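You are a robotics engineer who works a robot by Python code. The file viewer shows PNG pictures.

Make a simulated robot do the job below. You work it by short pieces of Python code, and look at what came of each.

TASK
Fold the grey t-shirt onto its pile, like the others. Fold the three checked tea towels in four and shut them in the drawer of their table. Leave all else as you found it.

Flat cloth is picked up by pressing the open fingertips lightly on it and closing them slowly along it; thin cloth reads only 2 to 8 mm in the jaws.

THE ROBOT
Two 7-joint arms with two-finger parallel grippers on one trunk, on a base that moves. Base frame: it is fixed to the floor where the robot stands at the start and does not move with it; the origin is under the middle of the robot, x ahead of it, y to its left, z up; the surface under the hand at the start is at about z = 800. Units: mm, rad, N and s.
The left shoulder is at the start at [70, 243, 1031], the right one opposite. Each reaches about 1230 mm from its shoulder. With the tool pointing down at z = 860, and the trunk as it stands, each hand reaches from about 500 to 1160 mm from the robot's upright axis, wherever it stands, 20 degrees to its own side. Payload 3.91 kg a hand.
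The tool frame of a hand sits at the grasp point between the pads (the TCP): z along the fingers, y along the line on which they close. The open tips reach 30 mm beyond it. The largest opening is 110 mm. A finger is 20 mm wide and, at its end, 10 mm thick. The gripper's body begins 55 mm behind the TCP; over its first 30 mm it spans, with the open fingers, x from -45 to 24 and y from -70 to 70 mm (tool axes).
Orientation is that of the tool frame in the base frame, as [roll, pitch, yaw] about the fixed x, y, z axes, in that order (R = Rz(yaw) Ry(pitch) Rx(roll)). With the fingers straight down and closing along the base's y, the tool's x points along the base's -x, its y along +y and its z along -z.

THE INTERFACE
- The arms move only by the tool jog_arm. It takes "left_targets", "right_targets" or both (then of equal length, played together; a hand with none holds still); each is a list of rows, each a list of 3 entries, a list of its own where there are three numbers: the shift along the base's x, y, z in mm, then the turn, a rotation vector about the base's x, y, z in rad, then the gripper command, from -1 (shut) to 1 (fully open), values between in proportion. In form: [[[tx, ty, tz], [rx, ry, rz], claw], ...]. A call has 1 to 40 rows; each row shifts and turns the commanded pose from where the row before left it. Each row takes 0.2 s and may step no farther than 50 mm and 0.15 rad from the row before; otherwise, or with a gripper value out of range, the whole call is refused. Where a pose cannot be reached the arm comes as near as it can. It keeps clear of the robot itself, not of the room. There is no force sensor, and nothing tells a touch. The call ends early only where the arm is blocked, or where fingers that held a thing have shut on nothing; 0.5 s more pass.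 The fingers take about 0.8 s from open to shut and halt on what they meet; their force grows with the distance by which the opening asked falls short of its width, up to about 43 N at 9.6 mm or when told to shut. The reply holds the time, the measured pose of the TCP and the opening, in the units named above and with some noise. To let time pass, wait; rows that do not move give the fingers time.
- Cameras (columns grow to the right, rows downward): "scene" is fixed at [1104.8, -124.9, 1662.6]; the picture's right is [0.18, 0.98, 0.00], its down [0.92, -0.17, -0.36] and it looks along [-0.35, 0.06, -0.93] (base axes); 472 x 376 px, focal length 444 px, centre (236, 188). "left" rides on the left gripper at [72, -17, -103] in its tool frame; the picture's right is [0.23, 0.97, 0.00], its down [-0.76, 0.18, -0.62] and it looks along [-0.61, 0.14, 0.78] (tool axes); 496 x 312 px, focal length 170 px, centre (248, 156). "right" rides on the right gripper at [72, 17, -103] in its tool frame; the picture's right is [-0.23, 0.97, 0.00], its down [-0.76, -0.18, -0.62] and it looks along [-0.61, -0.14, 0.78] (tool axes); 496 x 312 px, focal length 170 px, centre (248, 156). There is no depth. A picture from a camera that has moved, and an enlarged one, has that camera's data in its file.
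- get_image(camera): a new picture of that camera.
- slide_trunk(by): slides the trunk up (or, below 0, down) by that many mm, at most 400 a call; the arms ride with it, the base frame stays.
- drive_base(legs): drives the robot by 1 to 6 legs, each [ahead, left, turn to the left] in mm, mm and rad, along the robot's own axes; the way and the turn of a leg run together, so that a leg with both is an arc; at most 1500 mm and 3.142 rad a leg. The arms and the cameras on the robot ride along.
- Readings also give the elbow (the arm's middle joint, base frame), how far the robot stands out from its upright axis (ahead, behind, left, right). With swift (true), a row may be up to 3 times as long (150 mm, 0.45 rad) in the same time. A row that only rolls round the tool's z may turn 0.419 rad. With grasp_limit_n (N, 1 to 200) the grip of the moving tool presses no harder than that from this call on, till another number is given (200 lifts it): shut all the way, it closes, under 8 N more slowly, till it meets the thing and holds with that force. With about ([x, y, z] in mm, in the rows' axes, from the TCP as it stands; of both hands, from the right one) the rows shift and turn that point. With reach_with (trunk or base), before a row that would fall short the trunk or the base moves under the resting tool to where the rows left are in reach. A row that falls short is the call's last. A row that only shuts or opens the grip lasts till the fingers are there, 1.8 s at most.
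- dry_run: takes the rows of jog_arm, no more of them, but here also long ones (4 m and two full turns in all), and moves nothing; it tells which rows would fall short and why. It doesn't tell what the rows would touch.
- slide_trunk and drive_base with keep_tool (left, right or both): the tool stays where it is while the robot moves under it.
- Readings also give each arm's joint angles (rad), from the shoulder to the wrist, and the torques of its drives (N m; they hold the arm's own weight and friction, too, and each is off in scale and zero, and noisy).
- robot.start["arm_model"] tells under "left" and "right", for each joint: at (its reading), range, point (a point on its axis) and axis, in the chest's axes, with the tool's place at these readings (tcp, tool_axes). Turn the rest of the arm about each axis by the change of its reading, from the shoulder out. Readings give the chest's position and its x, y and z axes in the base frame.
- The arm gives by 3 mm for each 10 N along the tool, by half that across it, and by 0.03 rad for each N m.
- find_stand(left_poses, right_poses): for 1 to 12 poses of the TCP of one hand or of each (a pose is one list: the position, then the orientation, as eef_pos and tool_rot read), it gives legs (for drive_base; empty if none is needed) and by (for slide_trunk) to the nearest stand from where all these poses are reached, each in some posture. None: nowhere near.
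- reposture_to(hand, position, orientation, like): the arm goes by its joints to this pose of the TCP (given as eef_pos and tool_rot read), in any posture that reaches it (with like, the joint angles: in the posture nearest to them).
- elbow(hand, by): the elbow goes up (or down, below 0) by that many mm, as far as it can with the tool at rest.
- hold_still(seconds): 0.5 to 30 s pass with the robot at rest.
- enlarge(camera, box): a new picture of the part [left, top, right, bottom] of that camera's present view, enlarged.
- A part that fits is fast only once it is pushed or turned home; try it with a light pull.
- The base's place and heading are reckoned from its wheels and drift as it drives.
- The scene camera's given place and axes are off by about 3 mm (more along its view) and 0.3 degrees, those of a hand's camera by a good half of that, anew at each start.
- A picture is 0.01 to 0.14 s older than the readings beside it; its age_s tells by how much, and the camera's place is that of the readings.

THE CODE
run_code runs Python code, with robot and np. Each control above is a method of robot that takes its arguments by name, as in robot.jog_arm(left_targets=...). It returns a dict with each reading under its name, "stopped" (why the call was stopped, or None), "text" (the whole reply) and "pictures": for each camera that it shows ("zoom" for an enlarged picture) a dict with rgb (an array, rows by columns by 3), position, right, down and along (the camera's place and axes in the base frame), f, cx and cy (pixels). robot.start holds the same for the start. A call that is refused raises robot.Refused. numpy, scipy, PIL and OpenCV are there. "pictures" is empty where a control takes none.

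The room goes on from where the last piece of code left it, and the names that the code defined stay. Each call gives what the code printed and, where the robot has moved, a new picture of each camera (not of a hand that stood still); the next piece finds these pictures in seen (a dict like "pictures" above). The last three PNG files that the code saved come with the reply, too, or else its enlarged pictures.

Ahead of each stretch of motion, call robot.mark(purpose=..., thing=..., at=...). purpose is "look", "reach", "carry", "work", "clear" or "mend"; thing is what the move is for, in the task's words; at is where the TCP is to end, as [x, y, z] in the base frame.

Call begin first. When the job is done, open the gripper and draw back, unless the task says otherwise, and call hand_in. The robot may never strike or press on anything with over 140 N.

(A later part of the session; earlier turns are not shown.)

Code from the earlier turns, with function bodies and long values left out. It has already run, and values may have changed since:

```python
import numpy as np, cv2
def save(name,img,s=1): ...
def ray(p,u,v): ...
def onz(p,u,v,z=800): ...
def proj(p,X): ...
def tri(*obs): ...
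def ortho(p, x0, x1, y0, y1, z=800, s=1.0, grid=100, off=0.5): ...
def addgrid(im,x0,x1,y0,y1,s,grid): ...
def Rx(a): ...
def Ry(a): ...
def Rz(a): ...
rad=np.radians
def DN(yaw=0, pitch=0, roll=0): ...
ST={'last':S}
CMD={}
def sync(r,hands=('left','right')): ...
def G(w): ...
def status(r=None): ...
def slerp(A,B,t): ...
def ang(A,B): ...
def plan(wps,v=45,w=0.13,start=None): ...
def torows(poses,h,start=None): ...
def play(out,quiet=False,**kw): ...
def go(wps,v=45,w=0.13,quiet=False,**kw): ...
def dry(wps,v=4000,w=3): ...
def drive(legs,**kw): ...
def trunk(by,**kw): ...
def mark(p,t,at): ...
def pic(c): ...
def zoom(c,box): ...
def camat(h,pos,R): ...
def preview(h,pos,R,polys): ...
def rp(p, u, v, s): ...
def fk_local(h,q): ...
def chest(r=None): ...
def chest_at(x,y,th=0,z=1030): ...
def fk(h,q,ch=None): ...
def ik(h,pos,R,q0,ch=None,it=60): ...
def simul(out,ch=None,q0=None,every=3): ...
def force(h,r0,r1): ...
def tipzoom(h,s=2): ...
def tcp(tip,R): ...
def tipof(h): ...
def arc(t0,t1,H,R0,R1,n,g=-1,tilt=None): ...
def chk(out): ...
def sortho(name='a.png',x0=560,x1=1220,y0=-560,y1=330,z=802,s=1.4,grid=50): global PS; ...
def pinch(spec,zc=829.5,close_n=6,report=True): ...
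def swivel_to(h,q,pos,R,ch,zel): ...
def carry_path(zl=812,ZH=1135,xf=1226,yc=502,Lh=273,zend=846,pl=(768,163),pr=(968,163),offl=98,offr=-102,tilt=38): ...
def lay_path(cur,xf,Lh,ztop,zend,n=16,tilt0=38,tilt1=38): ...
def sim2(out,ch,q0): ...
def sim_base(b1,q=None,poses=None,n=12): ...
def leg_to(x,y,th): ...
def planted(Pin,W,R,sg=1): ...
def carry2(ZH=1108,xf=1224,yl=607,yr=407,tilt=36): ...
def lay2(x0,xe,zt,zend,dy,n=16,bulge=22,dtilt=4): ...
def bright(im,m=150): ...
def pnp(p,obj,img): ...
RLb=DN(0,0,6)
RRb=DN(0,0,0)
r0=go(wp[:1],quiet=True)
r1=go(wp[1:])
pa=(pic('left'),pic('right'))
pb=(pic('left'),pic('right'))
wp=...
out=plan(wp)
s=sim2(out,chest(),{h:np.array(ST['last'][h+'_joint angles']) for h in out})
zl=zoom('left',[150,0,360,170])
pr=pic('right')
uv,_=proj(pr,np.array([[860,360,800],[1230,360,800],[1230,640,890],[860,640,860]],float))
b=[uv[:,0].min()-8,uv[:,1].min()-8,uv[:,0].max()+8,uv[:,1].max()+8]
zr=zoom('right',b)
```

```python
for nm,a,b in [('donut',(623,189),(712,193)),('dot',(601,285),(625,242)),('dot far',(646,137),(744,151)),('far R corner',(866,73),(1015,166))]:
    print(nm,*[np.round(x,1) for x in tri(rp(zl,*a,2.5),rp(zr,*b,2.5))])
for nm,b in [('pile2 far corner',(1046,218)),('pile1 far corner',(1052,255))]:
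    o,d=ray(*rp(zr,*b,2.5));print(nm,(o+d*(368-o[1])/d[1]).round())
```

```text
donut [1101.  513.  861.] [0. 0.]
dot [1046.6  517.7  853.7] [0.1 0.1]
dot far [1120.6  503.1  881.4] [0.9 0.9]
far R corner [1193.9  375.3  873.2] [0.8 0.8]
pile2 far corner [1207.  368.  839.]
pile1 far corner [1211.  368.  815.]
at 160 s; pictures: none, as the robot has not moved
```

```python
mark('look','drawer of the towels\' table',[450,-700,1000])
r=drive([leg_to(-120,-420,0)])
wp=[dict(left=([450,-60,1030],DN(-10,25,0),100),right=([450,-800,1030],DN(0,25,0),100))]
out=plan(wp);s=sim2(out,chest(),{h:np.array(ST['last'][h+'_joint angles']) for h in out});print(s['left'][2],s['right'][2],s['left'][1][-1].round(2),s['right'][1][-1].round(2))
d=dry(out)
```

```text
left [737.1, -55.5, 1110.4] err [0. 0. 0.] rerr 0.000 w 100.2 elb [284.0, 232.0, 1297.0] q [ 1.96  0.92 -1.88  1.61  1.78 -1.43  0.13]
right [579.2, -357.5, 1020.8] err [0. 0. 0.] rerr 0.000 w 100.5 elb [419.0, -880.0, 1330.0] q [ 1.92  0.48 -1.9   2.04 -1.76  1.04 -2.07]
base [-118.1, -422.0, -0.003] out [900.0, 270.0, 750.0, 540.0] chest [-108.9, -416.6, 1170.4] t 163.7 stopped: None
4.543610134866426e-06 2.047304231568491e-05 [ 2.    1.41 -1.95  2.42  1.32 -1.26  0.88] [ 2.13  1.42 -2.09  2.41 -1.86  1.29 -2.12]
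every row is in reach
at 164 s; pictures: scene, right, left
```

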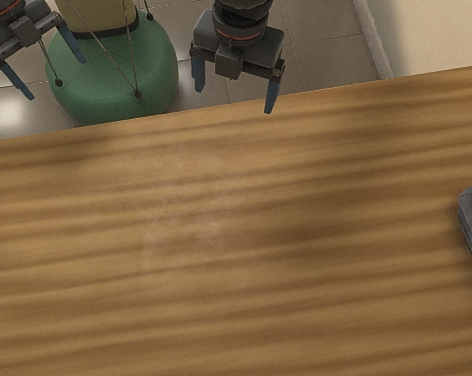

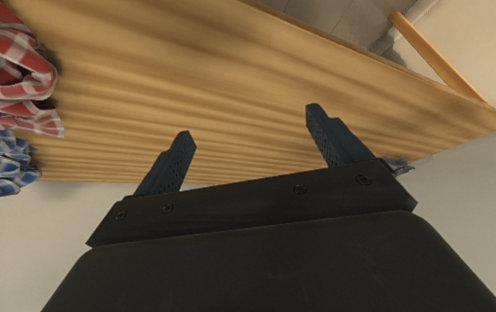

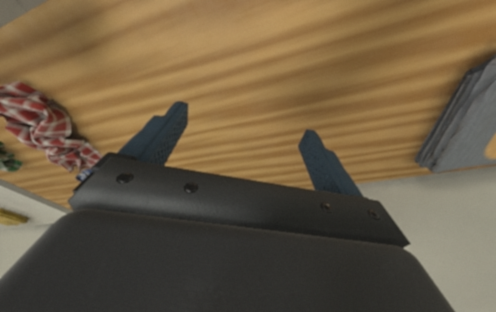

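```python
mark('look','drawer of the towels\' table',[470,-760,980])
r=go([dict(right=([470,-760,980],DN(-5,18,0),100))])
pr=pic('right');save('a.png',pr['rgb'][::-1,::-1],2.5)
```

```text
left [738.1, -56.1, 1110.0] err [ 1.  -0.6 -0.4] rerr 0.002 w 100.2 elb [285.0, 232.0, 1296.0] q [ 1.96  0.92 -1.88  1.6   1.78 -1.42  0.12]
right [471.3, -757.8, 979.6] err [ 1.3  2.2 -0.4] rerr 0.004 w 100.5 elb [133.0, -1166.0, 1245.0] q [ 2.05  1.25 -2.12  2.37 -1.84  1.29 -1.92]
base [-118.0, -421.9, -0.003] out [900.0, 270.0, 740.0, 840.0] chest [-110.2, -419.1, 1170.7] t 166.9 stopped: None
at 167 s; pictures: scene, right, a.png
```

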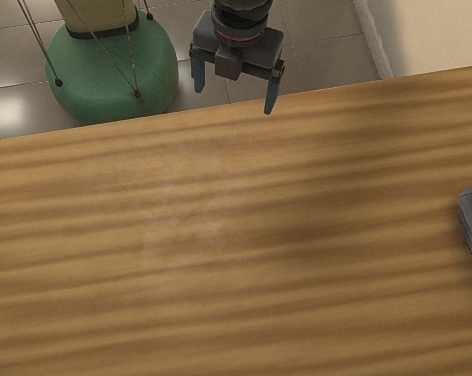

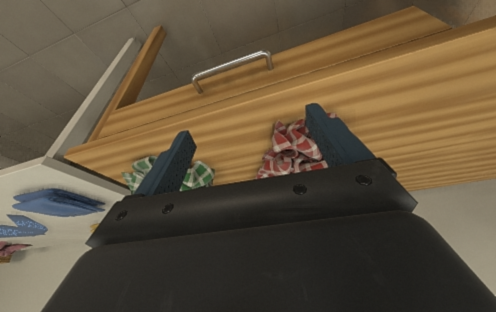

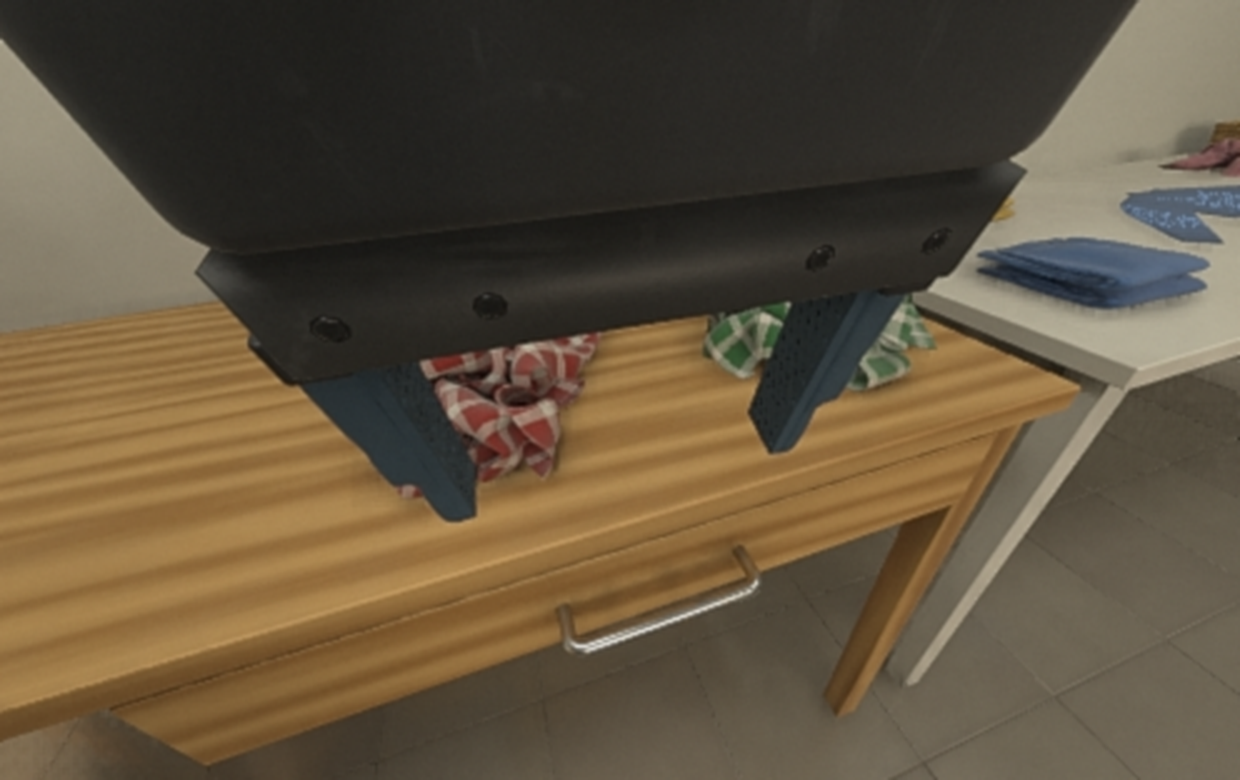

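```python
PD=pr
zd=zoom('right',[170,35,300,110]);save('a.png',zd['rgb'][::-1,::-1],2.5)
def onx(p,u,v,x):
    o,d=ray(p,u,v);return o+d*(x-o[0])/d[0]
for nm,uv in [('top edge',(600,512)),('top edge R',(1080,385)),('under edge',(600,548)),('front TL',(110,710)),('front BL',(208,765)),('front BR',(955,500)),('front TR',(1000,432)),('handle base L',(563,607)),('handle base R',(740,550))]:
    print(nm,onx(*rp(pr,*uv,2.5),572).round(),onx(*rp(pr,*uv,2.5),590).round())
print(onz(*rp(pr,600,512,2.5),800),onz(*rp(pr,1080,385,2.5),800))
def orthox(p,x,y0,y1,z0,z1,s=1.5):
    zs=z1-(np.arange(int((z1-z0)*s))+.5)/s; ys=y1-(np.arange(int((y1-y0)*s))+.5)/s
    X=np.stack(np.broadcast_arrays(x,ys[None,:],zs[:,None]),-1).astype(float)
    uv,w=proj(p,X); uv[w<=1]=-1e4
    im=cv2.remap(np.ascontiguousarray(p['rgb']),(uv[...,0]-.5).astype(np.float32),(uv[...,1]-.5).astype(np.float32),cv2.INTER_CUBIC)
    return addgrid(im,z0,z1,y0,y1,s,50)
save('b.png',orthox(pr,575,-1300,-400,500,850))
```

```text
top edge [ 572. -764.  819.] [ 590. -767.  798.]
top edge R [  572. -1246.   800.] [  590. -1292.   777.]
under edge [ 572. -760.  780.] [ 590. -762.  756.]
front TL [ 572. -450.  772.] [ 590. -425.  747.]
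front BL [ 572. -450.  674.] [ 590. -425.  639.]
front BR [  572. -1150.   676.] [  590. -1187.   642.]
front TR [  572. -1162.   767.] [  590. -1201.   741.]
handle base L [ 572. -723.  721.] [ 590. -722.  691.]
handle base R [ 572. -884.  718.] [ 590. -898.  687.]
[ 588.29695511 -766.24831984  800.        ] [  572.03302741 -1246.14754507   800.        ]
at 167 s; pictures: a.png, b.png
```

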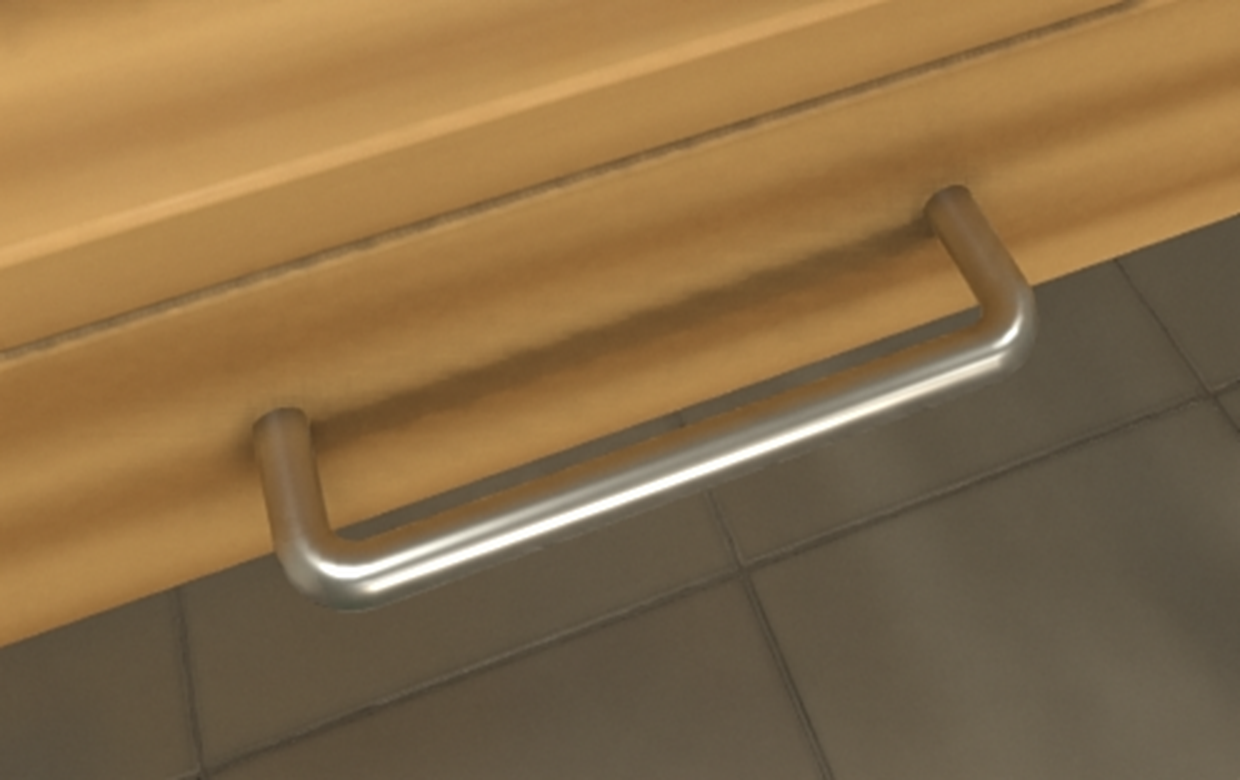

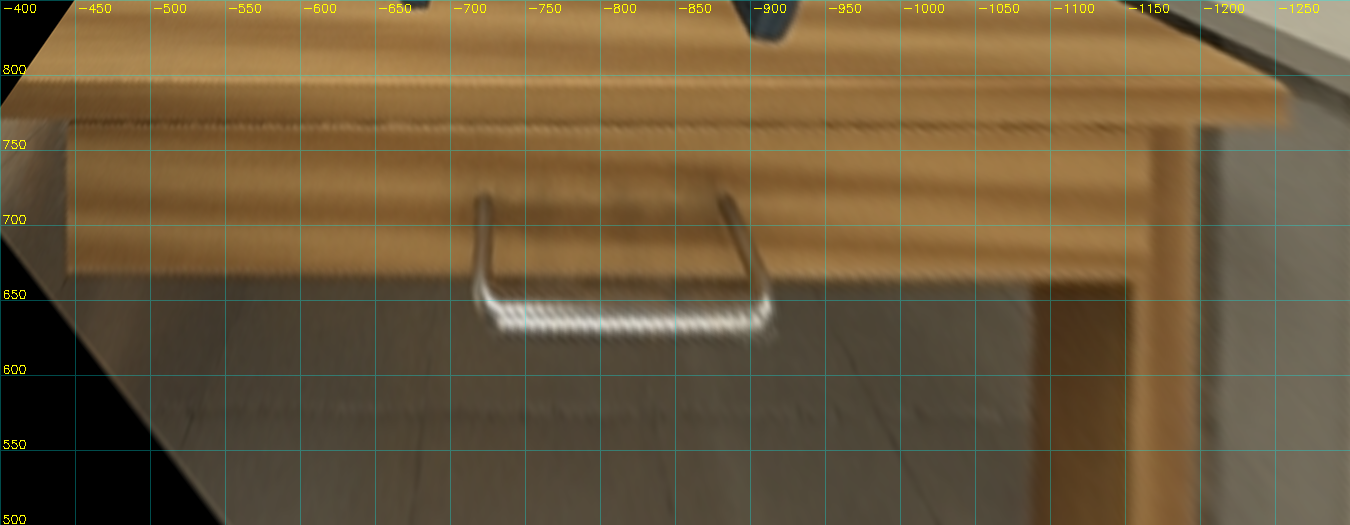

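```python
mark('reach','red checked tea towel',[700,-780,1150])
r=go([dict(left=([480,-480,1130],DN(-35,0,0),60),right=([490,-850,1150],DN(0,0,0),60))],quiet=True)
r=drive([leg_to(90,-380,0)])
pl=pic('left');pr=pic('right')
save('a.png',np.hstack([ortho(pl,560,1060,-950,-520,z=815,s=1.6,grid=50),ortho(pr,560,1060,-950,-520,z=815,s=1.6,grid=50)]))
```

```text
left [693.8, -435.4, 1127.2] err [0. 0. 0.] rerr 0.000 w 60.2 elb [614.0, 59.0, 1395.0] q [ 2.04  0.43 -1.77  2.01  1.96 -1.4   0.9 ]
right [705.2, -804.9, 1147.8] err [0. 0. 0.] rerr 0.000 w 59.5 elb [320.0, -1127.0, 1278.0] q [ 2.25  1.28 -1.99  2.09 -1.3   1.68 -2.35]
base [92.2, -377.4, 0.003] out [670.0, 270.0, 510.0, 840.0] chest [101.1, -381.4, 1170.0] t 173.6 stopped: None
at 174 s; pictures: scene, right, left, a.png
```

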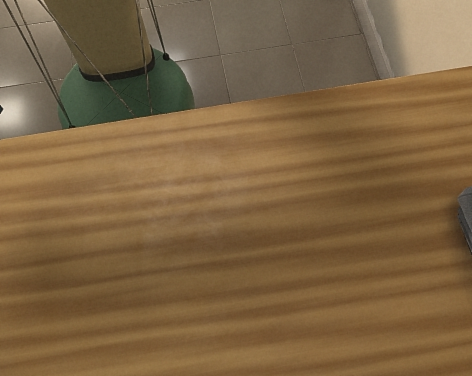

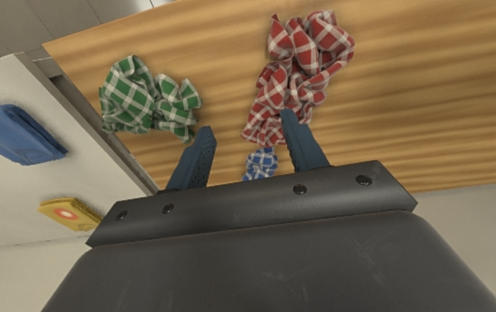

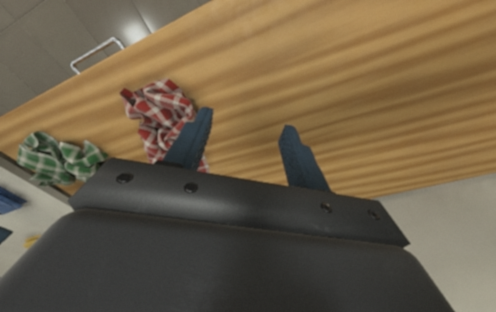

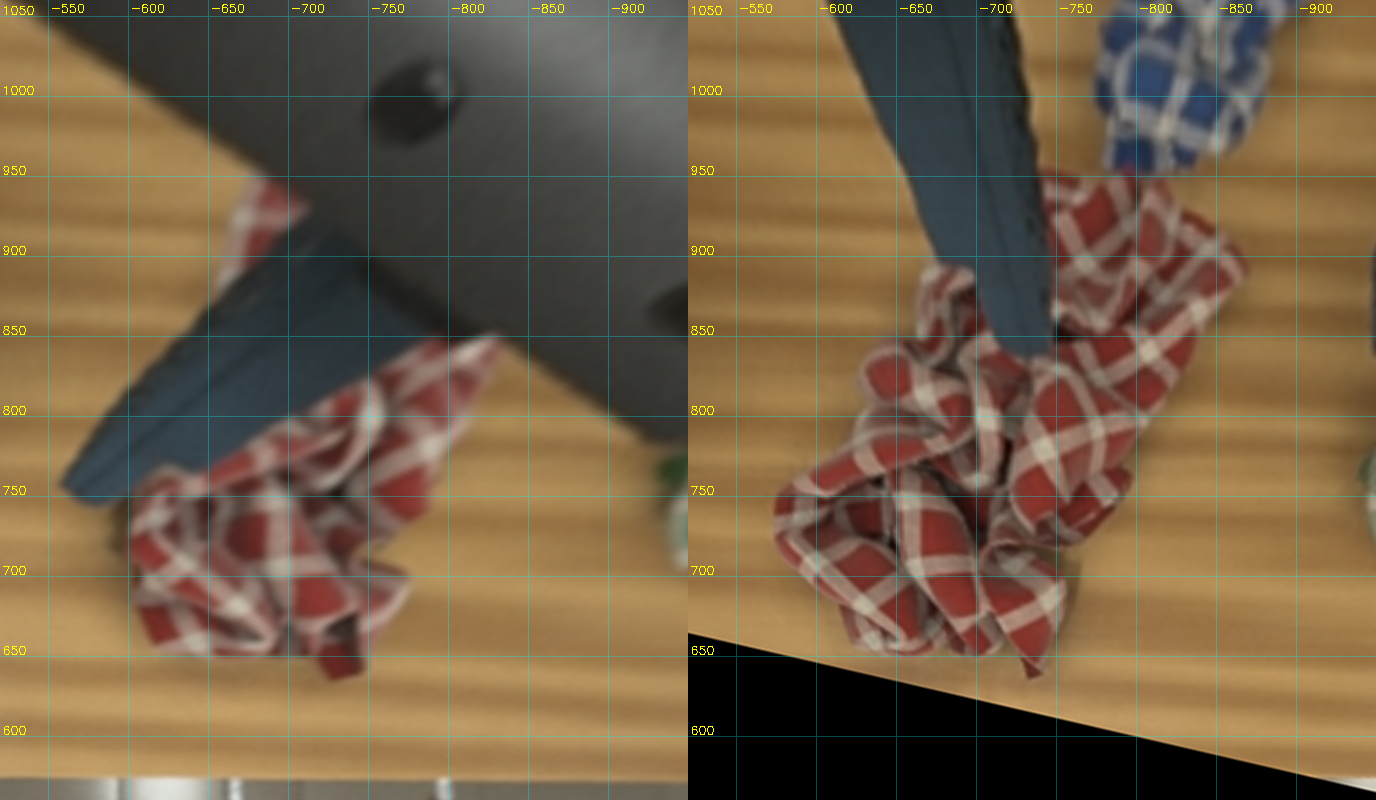

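```python
def R180(p): return p['rgb'][::-1,::-1]
za=zoom('right',[255,3,365,75]);save('a.png',R180(za),2.5)
zb=zoom('right',[230,65,345,150]);save('b.png',R180(zb),2.5)
zc=zoom('left',[110,72,215,165]);save('c.png',R180(zc),2.5)
```

```text
at 174 s; pictures: a.png, b.png, c.png
```

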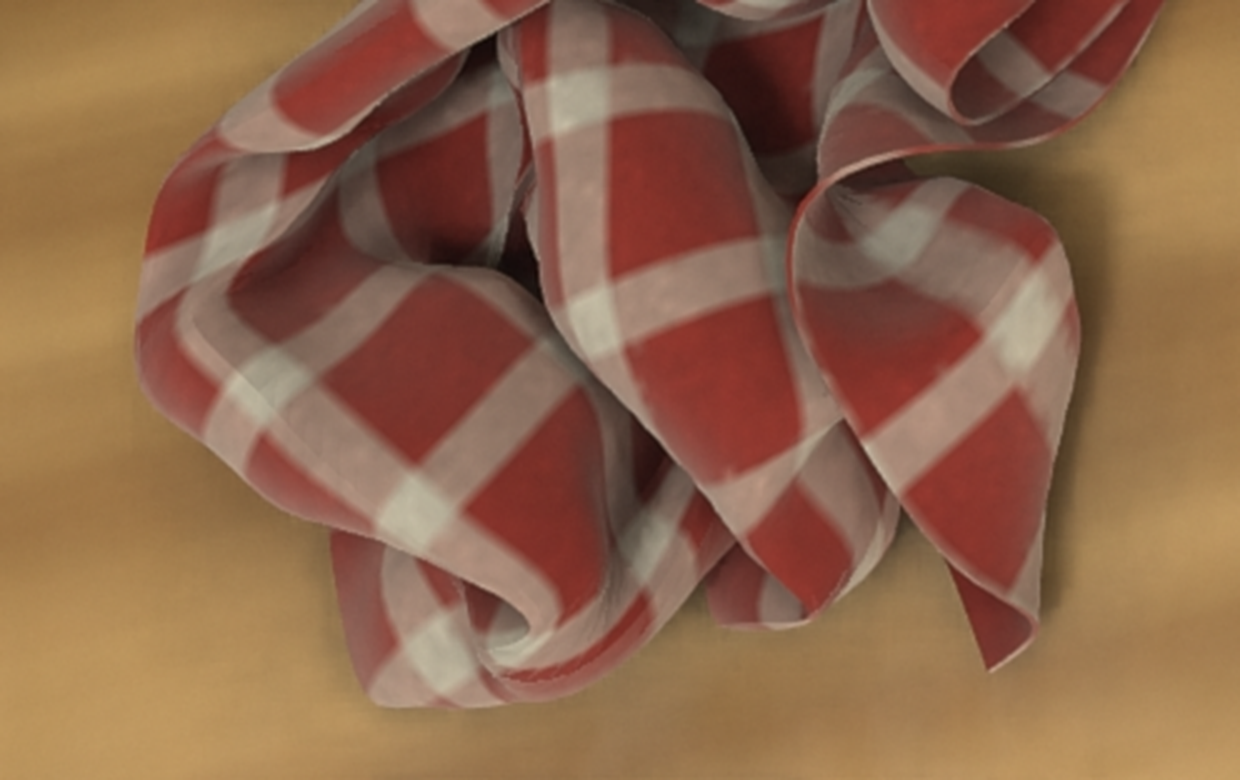

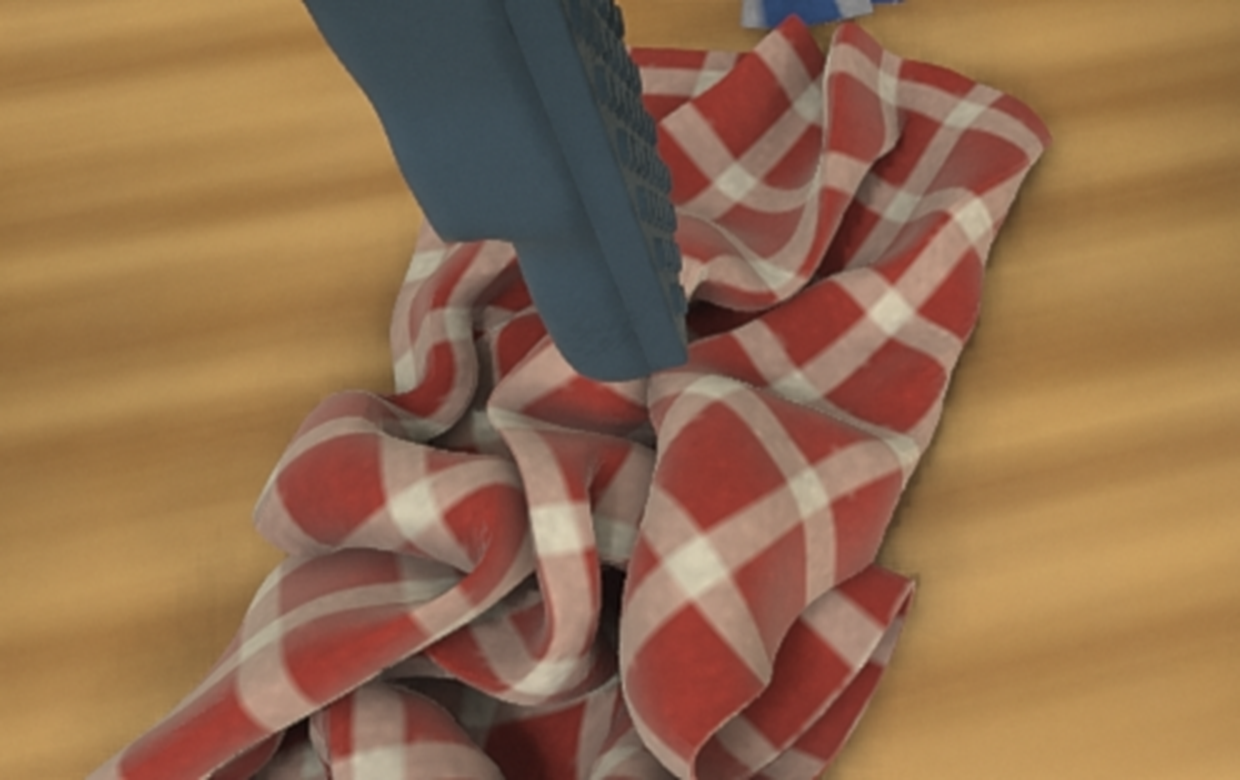

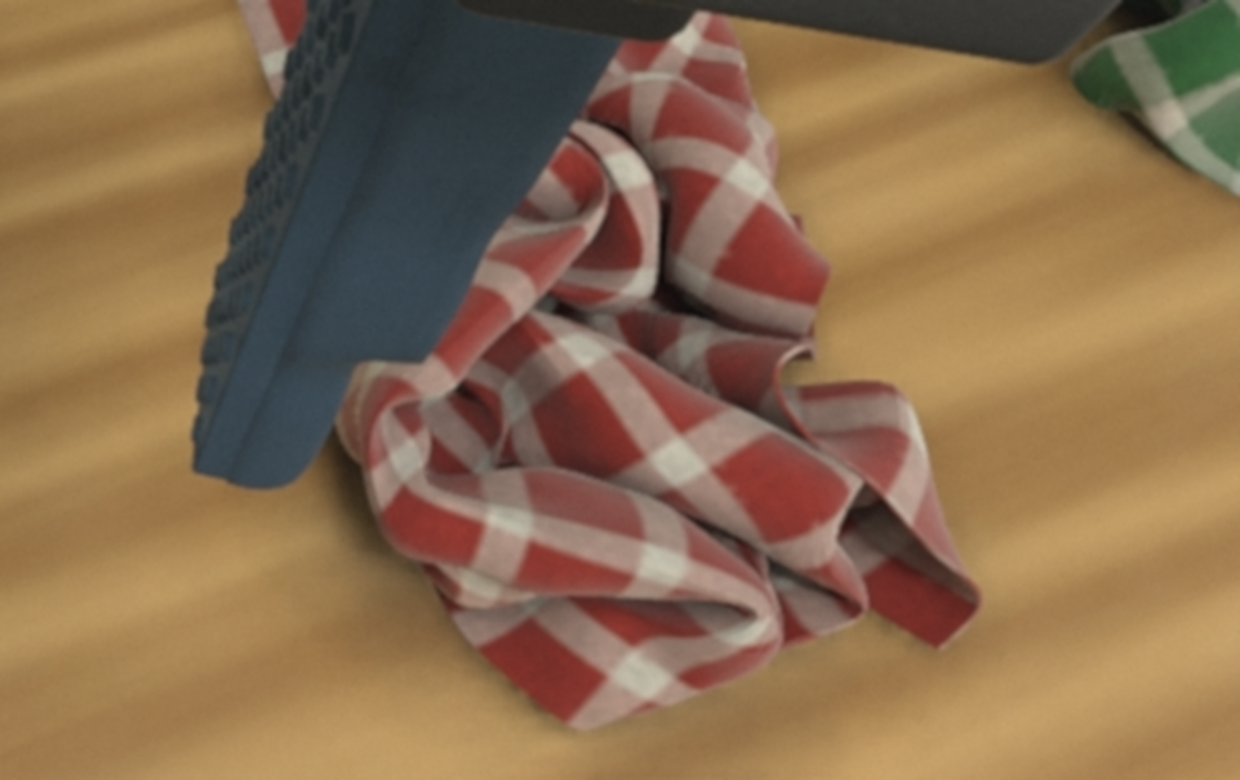

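```python
def SIM(out,lab=''):
    s=sim2(out,chest(),{h:np.array(ST['last'][h+'_joint angles']) for h in out})
    for h in out:
        E,Q,w=s[h];print(lab,h,'err %.3f'%w,'elb y',E[:,1].min().round(),E[:,1].max().round(),'zmin',E[:,2].min().round(),'q end',Q[-1].round(2),'qmin',Q.min(0).round(2),'qmax',Q.max(0).round(2))
    return s
RC=DN(-90,22)
wp=[dict(left=(tcp([668,-600,880],RC),RC,40),right=(tcp([950,-712,885],DN(10)),DN(10),40))]
out=plan(wp);SIM(out);d=dry(out)
if 'every row' in d['text']:
    mark('reach','red checked tea towel',[950,-712,830])
    r=play(out)
    pl=pic('left');pr=pic('right')
    zl=zoom('left',[150,20,350,170]);zr=zoom('right',[150,20,350,170])
    save('a.png',np.hstack([ortho(zl,600,760,-720,-560,z=801,s=4,grid=20),ortho(zr,860,1020,-800,-640,z=801,s=4,grid=20)]))
    save('b.png',np.hstack([R180(zl),R180(zr)]),1.5)
```

```text
left err 0.000 elb y -33.0 44.0 zmin 1209.0 q end [ 1.66  0.26 -1.83  1.97  1.5  -0.94  0.15] qmin [ 1.66  0.26 -1.83  1.97  1.5  -1.34  0.15] qmax [ 1.99  0.41 -1.78  2.03  1.89 -0.94  0.81]
 right err 0.000 elb y -1117.0 -986.0 zmin 1249.0 q end [ 1.81  0.8  -2.06  1.55 -1.39  1.27 -2.63] qmin [ 1.81  0.8  -2.07  1.55 -1.39  1.27 -2.63] qmax [ 2.19  1.21 -2.02  2.03 -1.33  1.6  -2.39]
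every row is in reach
left [667.5, -587.5, 908.1] err [-0.5  1.3  0.3] rerr 0.004 w 39.0 elb [690.0, -29.0, 1216.0] q [ 1.67  0.26 -1.83  1.99  1.48 -0.94  0.18]
right [949.8, -710.4, 916.5] err [-0.2  1.6  1.5] rerr 0.004 w 39.7 elb [549.0, -990.0, 1255.0] q [ 1.83  0.82 -2.06  1.59 -1.4   1.27 -2.61]
base [92.0, -377.4, 0.003] out [920.0, 270.0, 420.0, 710.0] chest [103.2, -381.1, 1170.1] t 176.8 stopped: None
at 177 s; pictures: scene, right, left, a.png, b.png
```

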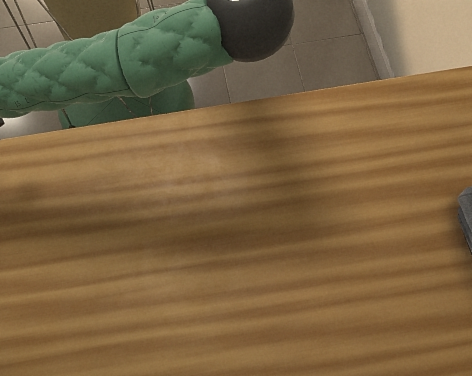

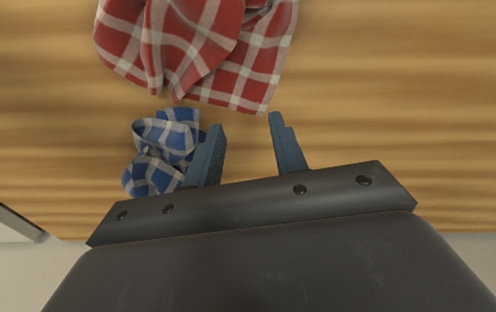

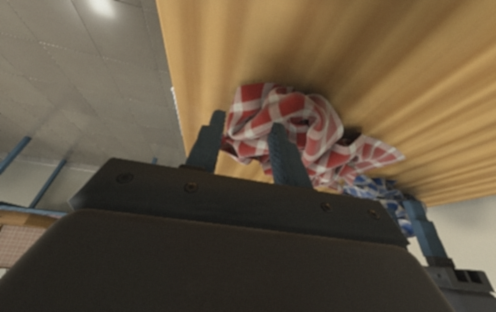

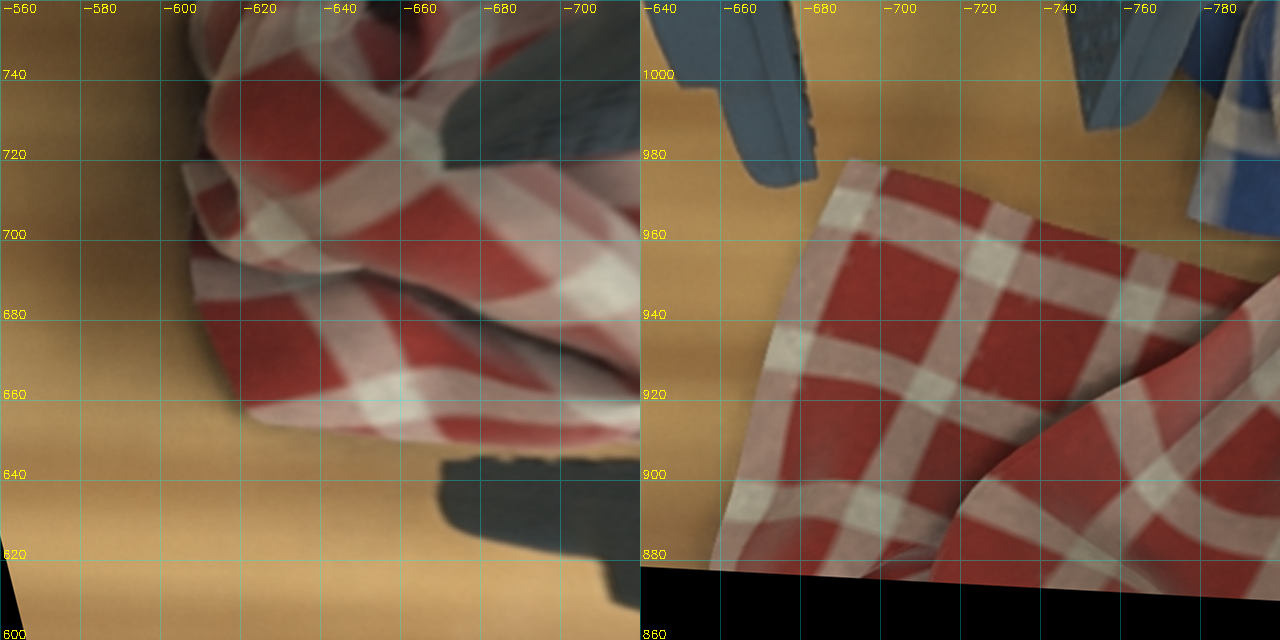

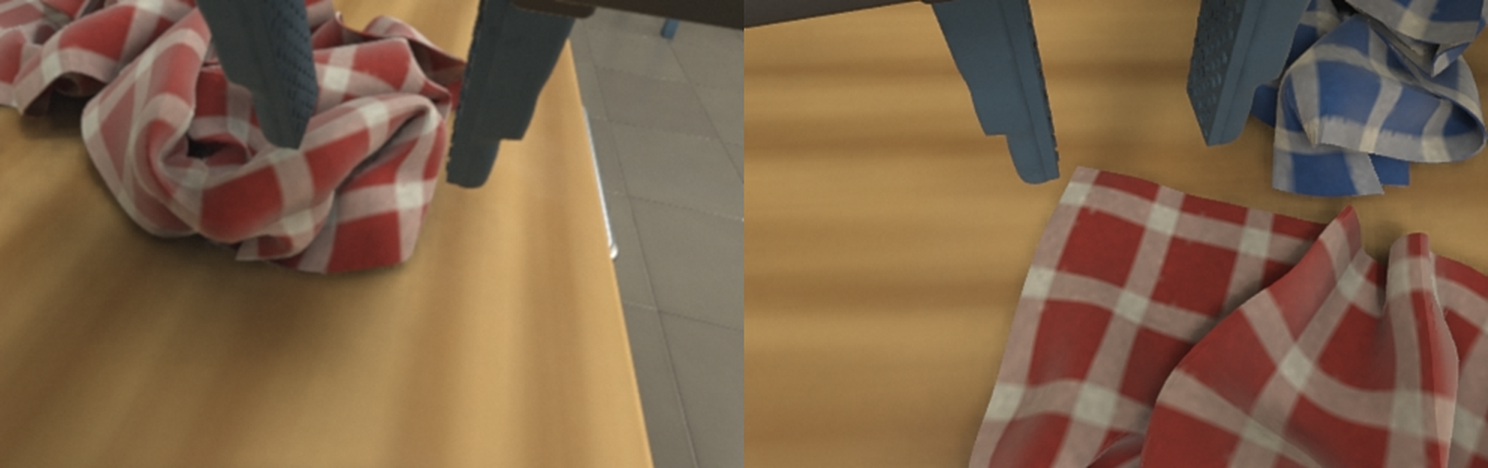

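```python
zl=zoom('left',[220,72,320,140]);save('a.png',R180(zl),2.5)
zl3=zoom('left',[300,100,420,195]);save('b.png',R180(zl3),2.5)
zr=zoom('right',[85,0,305,120]);save('c.png',R180(zr),2.5)
```

```text
at 177 s; pictures: a.png, b.png, c.png
```

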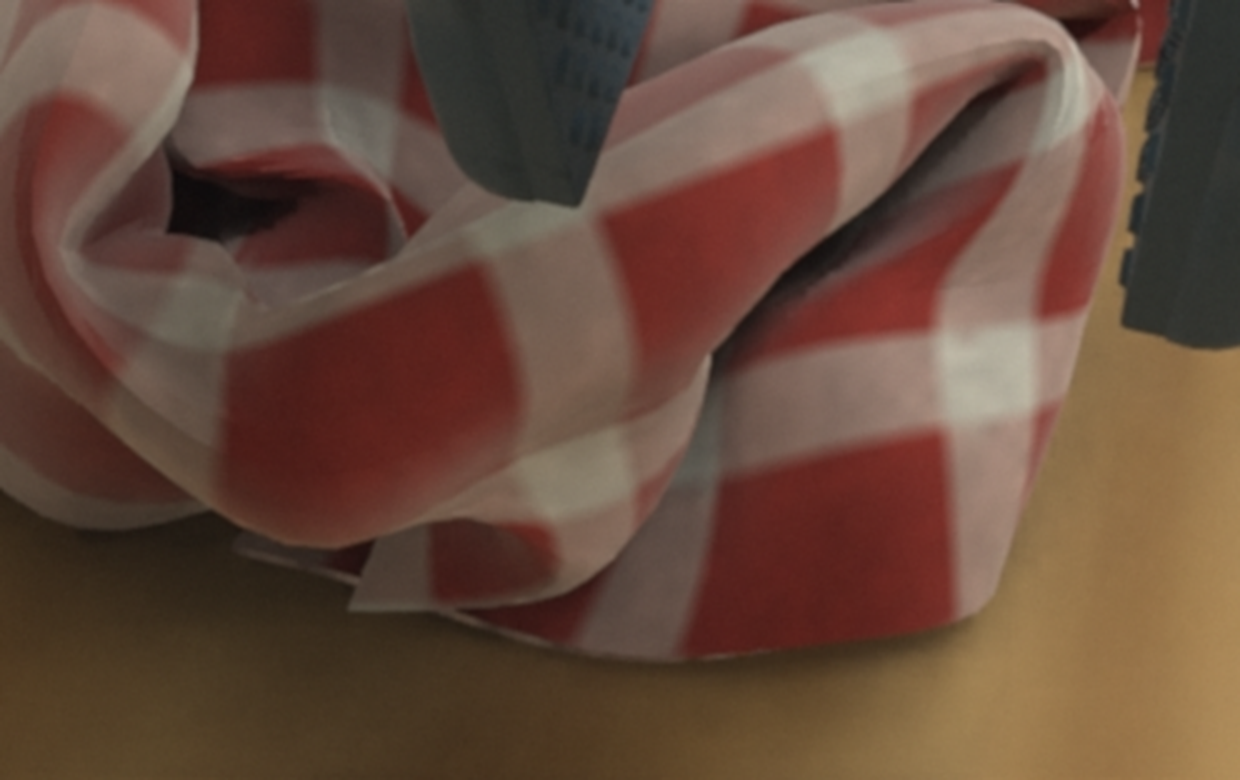

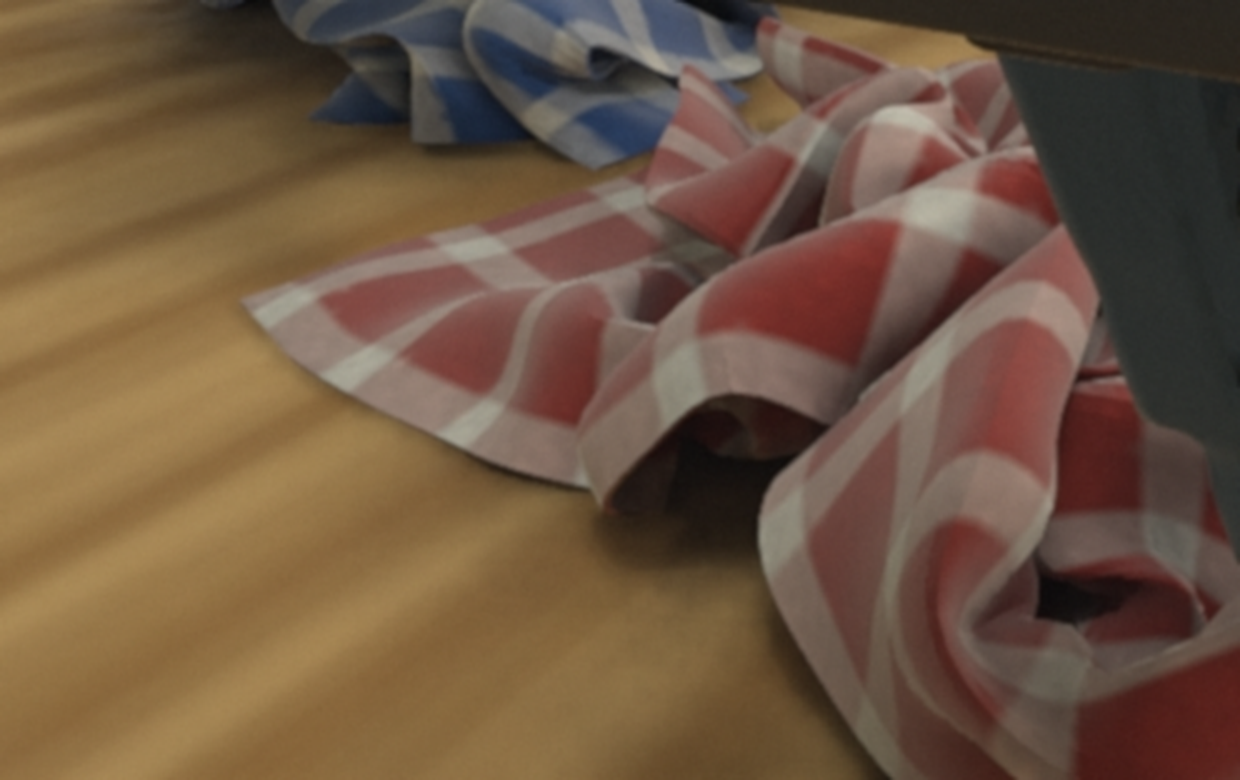

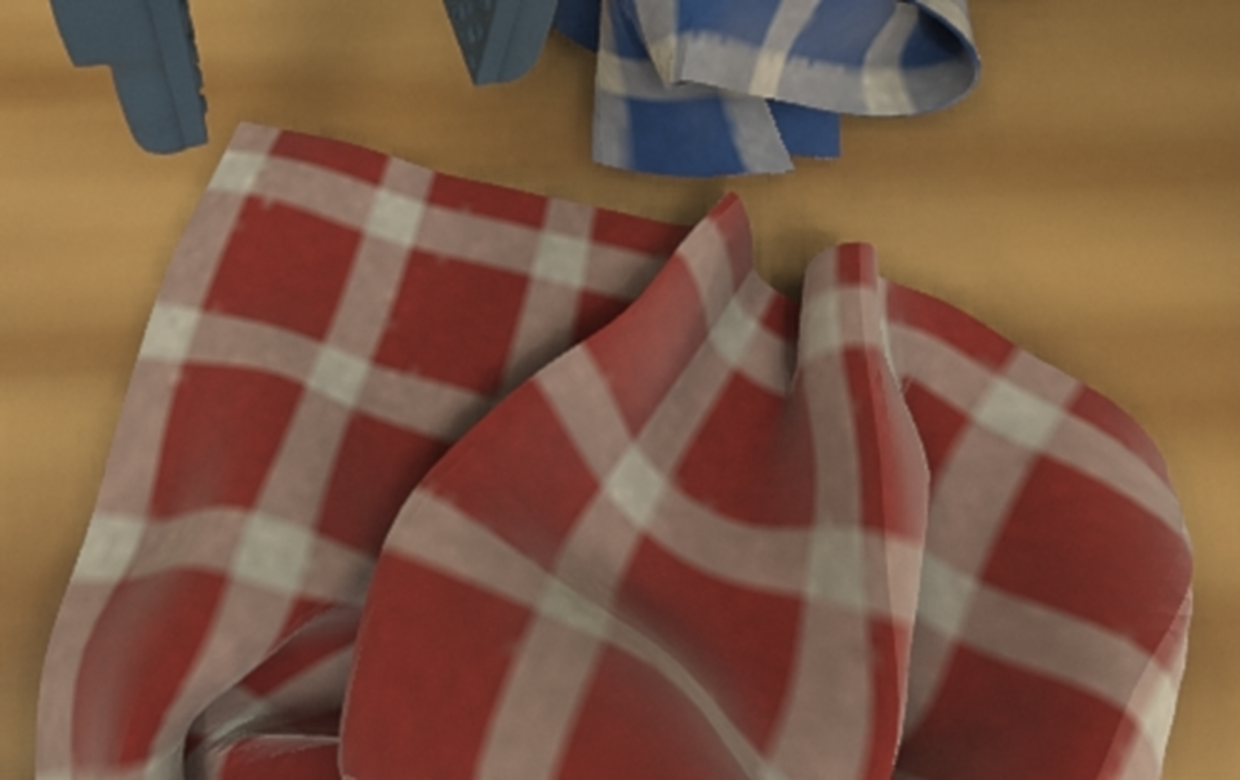

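```python
mark('reach','red checked tea towel',[953,-722,829])
go([dict(right=([958.5,-709,870],DN(-22),36),left=([660,-500,930],DN(-90,30),60))],quiet=True)
r=pinch(dict(right=([958.5,-709.5],DN(-22),[-5.5,-14])),zc=828.3,close_n=8)
save('a.png',tipzoom('right'),2)
```

```text
right touch z 831.3 F [-3.   0.1  6.5]
left [659.3, -498.9, 930.6] err [-0.7  1.1  0.6] rerr 0.003 w 60.2 elb [653.0, 87.0, 1208.0] q [ 1.66  0.48 -1.81  2.15  1.46 -0.84  0.12]
right [953.2, -722.0, 831.8] err [0.2 1.5 3.5] rerr 0.006 w 2.7 elb [562.0, -982.0, 1223.0] q [ 1.75  0.79 -2.11  1.53 -1.43  1.16 -2.07]
base [92.0, -377.4, 0.003] out [930.0, 270.0, 540.0, 710.0] chest [102.1, -379.7, 1170.6] t 182.4 stopped: None
at 182 s; pictures: scene, right, left, a.png
```

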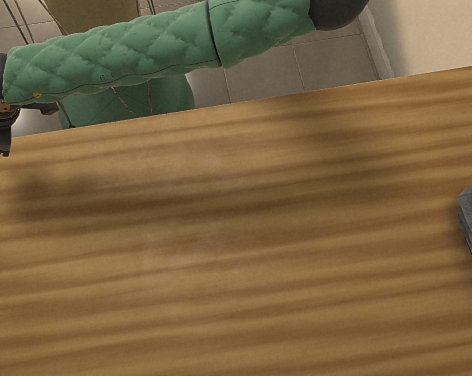

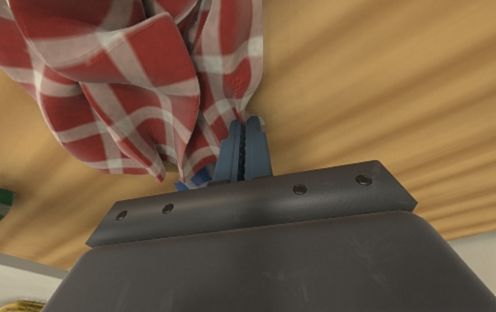

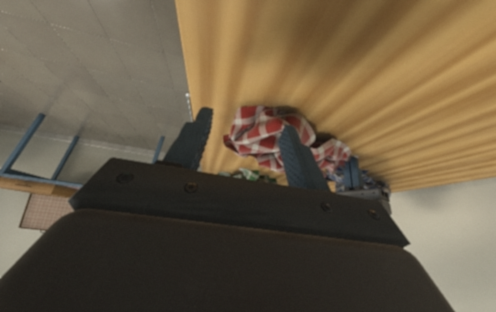

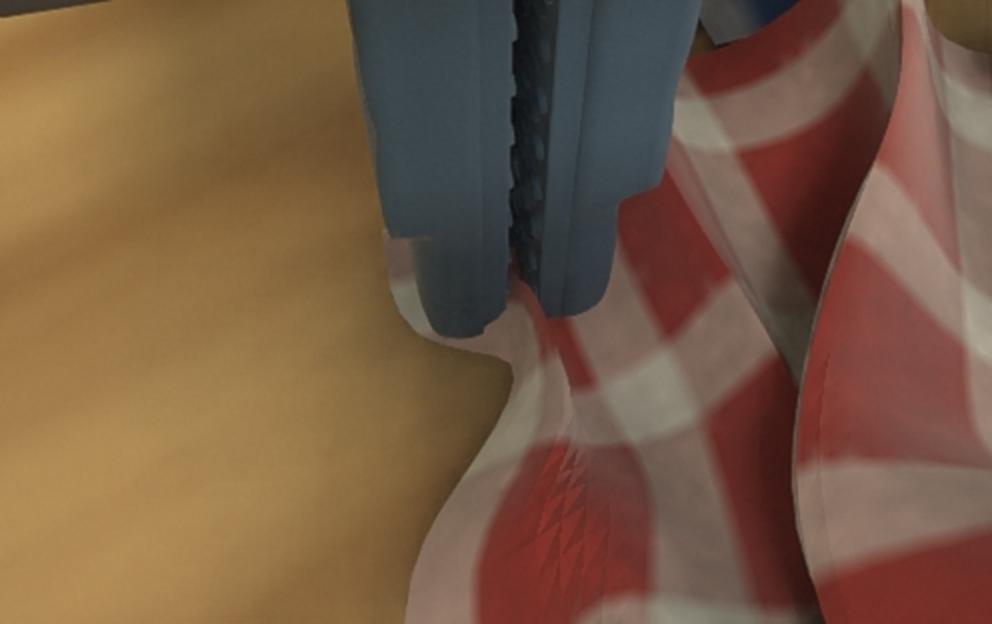

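```python
RH=Ry(-rad(50))@DN(-90)
wp=[dict(right=([945,-722,900],),left=([660,-450,950],)),
    dict(right=([850,-690,1200],Ry(-rad(20))@DN(-60)),left=([680,-200,1030],DN(-78,52),70)),
    dict(right=([790,-510,1600],RH),left=([690,-150,1040],DN(-75,55)))]
out=plan(wp);SIM(out);d=dry(out)
if 'every row' in d['text']:
    mark('carry','red checked tea towel',[790,-330,1600])
    r=play(out,quiet=True)
    r=drive([leg_to(90,-200,0)])
    pl=pic('left');save('a.png',R180(pl),2.5)
```

```text
left err 0.000 elb y 109.0 380.0 zmin 1173.0 q end [ 1.6   1.33 -1.65  2.27  2.05 -0.66 -0.63] qmin [ 1.6   0.53 -1.81  2.16  1.5  -0.85 -0.63] qmax [ 1.68  1.33 -1.65  2.3   2.05 -0.66  0.05]
 right err 0.000 elb y -1049.0 -918.0 zmin 1233.0 q end [ 2.58  0.65 -1.79  1.71 -1.48  1.43 -0.53] qmin [ 1.77  0.65 -2.1   1.53 -1.48  1.19 -2.09] qmax [ 2.58  0.97 -1.79  1.93 -1.39  1.43 -0.53]
every row is in reach
left [689.1, 22.2, 1040.7] err [0. 0. 0.] rerr 0.000 w 69.1 elb [323.0, 558.0, 1174.0] q [ 1.61  1.34 -1.65  2.29  2.03 -0.66 -0.61]
right [788.0, -340.3, 1600.1] err [0. 0. 0.] rerr 0.000 w 2.7 elb [399.0, -746.9, 1550.0] q [ 2.6   0.66 -1.78  1.72 -1.47  1.44 -0.53]
base [90.5, -199.1, -0.006] out [730.0, 270.0, 840.0, 640.0] chest [98.1, -201.6, 1169.6] t 189.8 stopped: None
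at 191 s; pictures: scene, right, left, a.png
```

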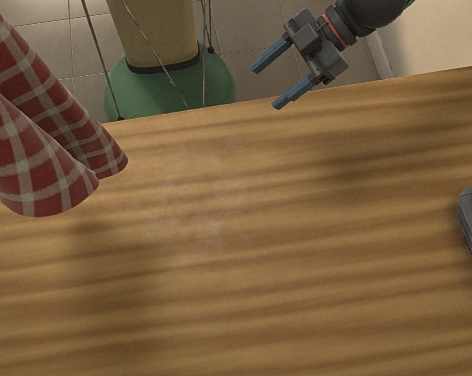

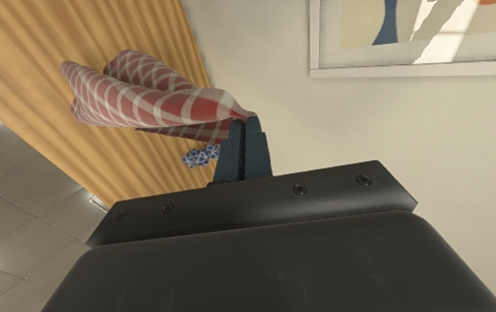

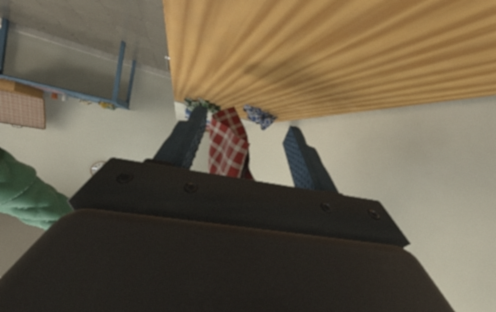

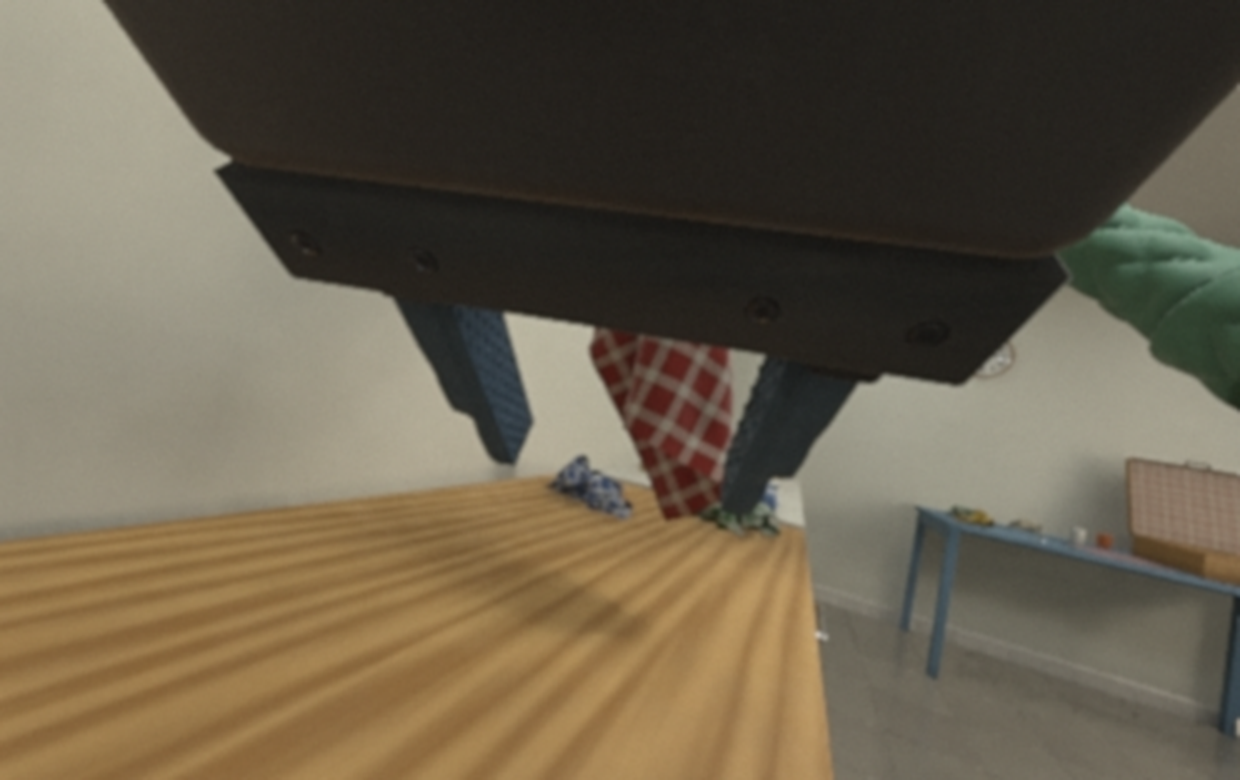

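```python
zs=zoom('scene',[0,75,170,230]);save('a.png',zs['rgb'],2.4)
zr=zoom('right',[50,35,270,155]);save('b.png',R180(zr),2.5)
zl=zoom('left',[185,95,275,190]);save('c.png',R180(zl),2.5)
print(tipof('right'))
```

```text
[ 810.88336283 -340.35852367 1580.70030205]
at 195 s; pictures: a.png, b.png, c.png
```

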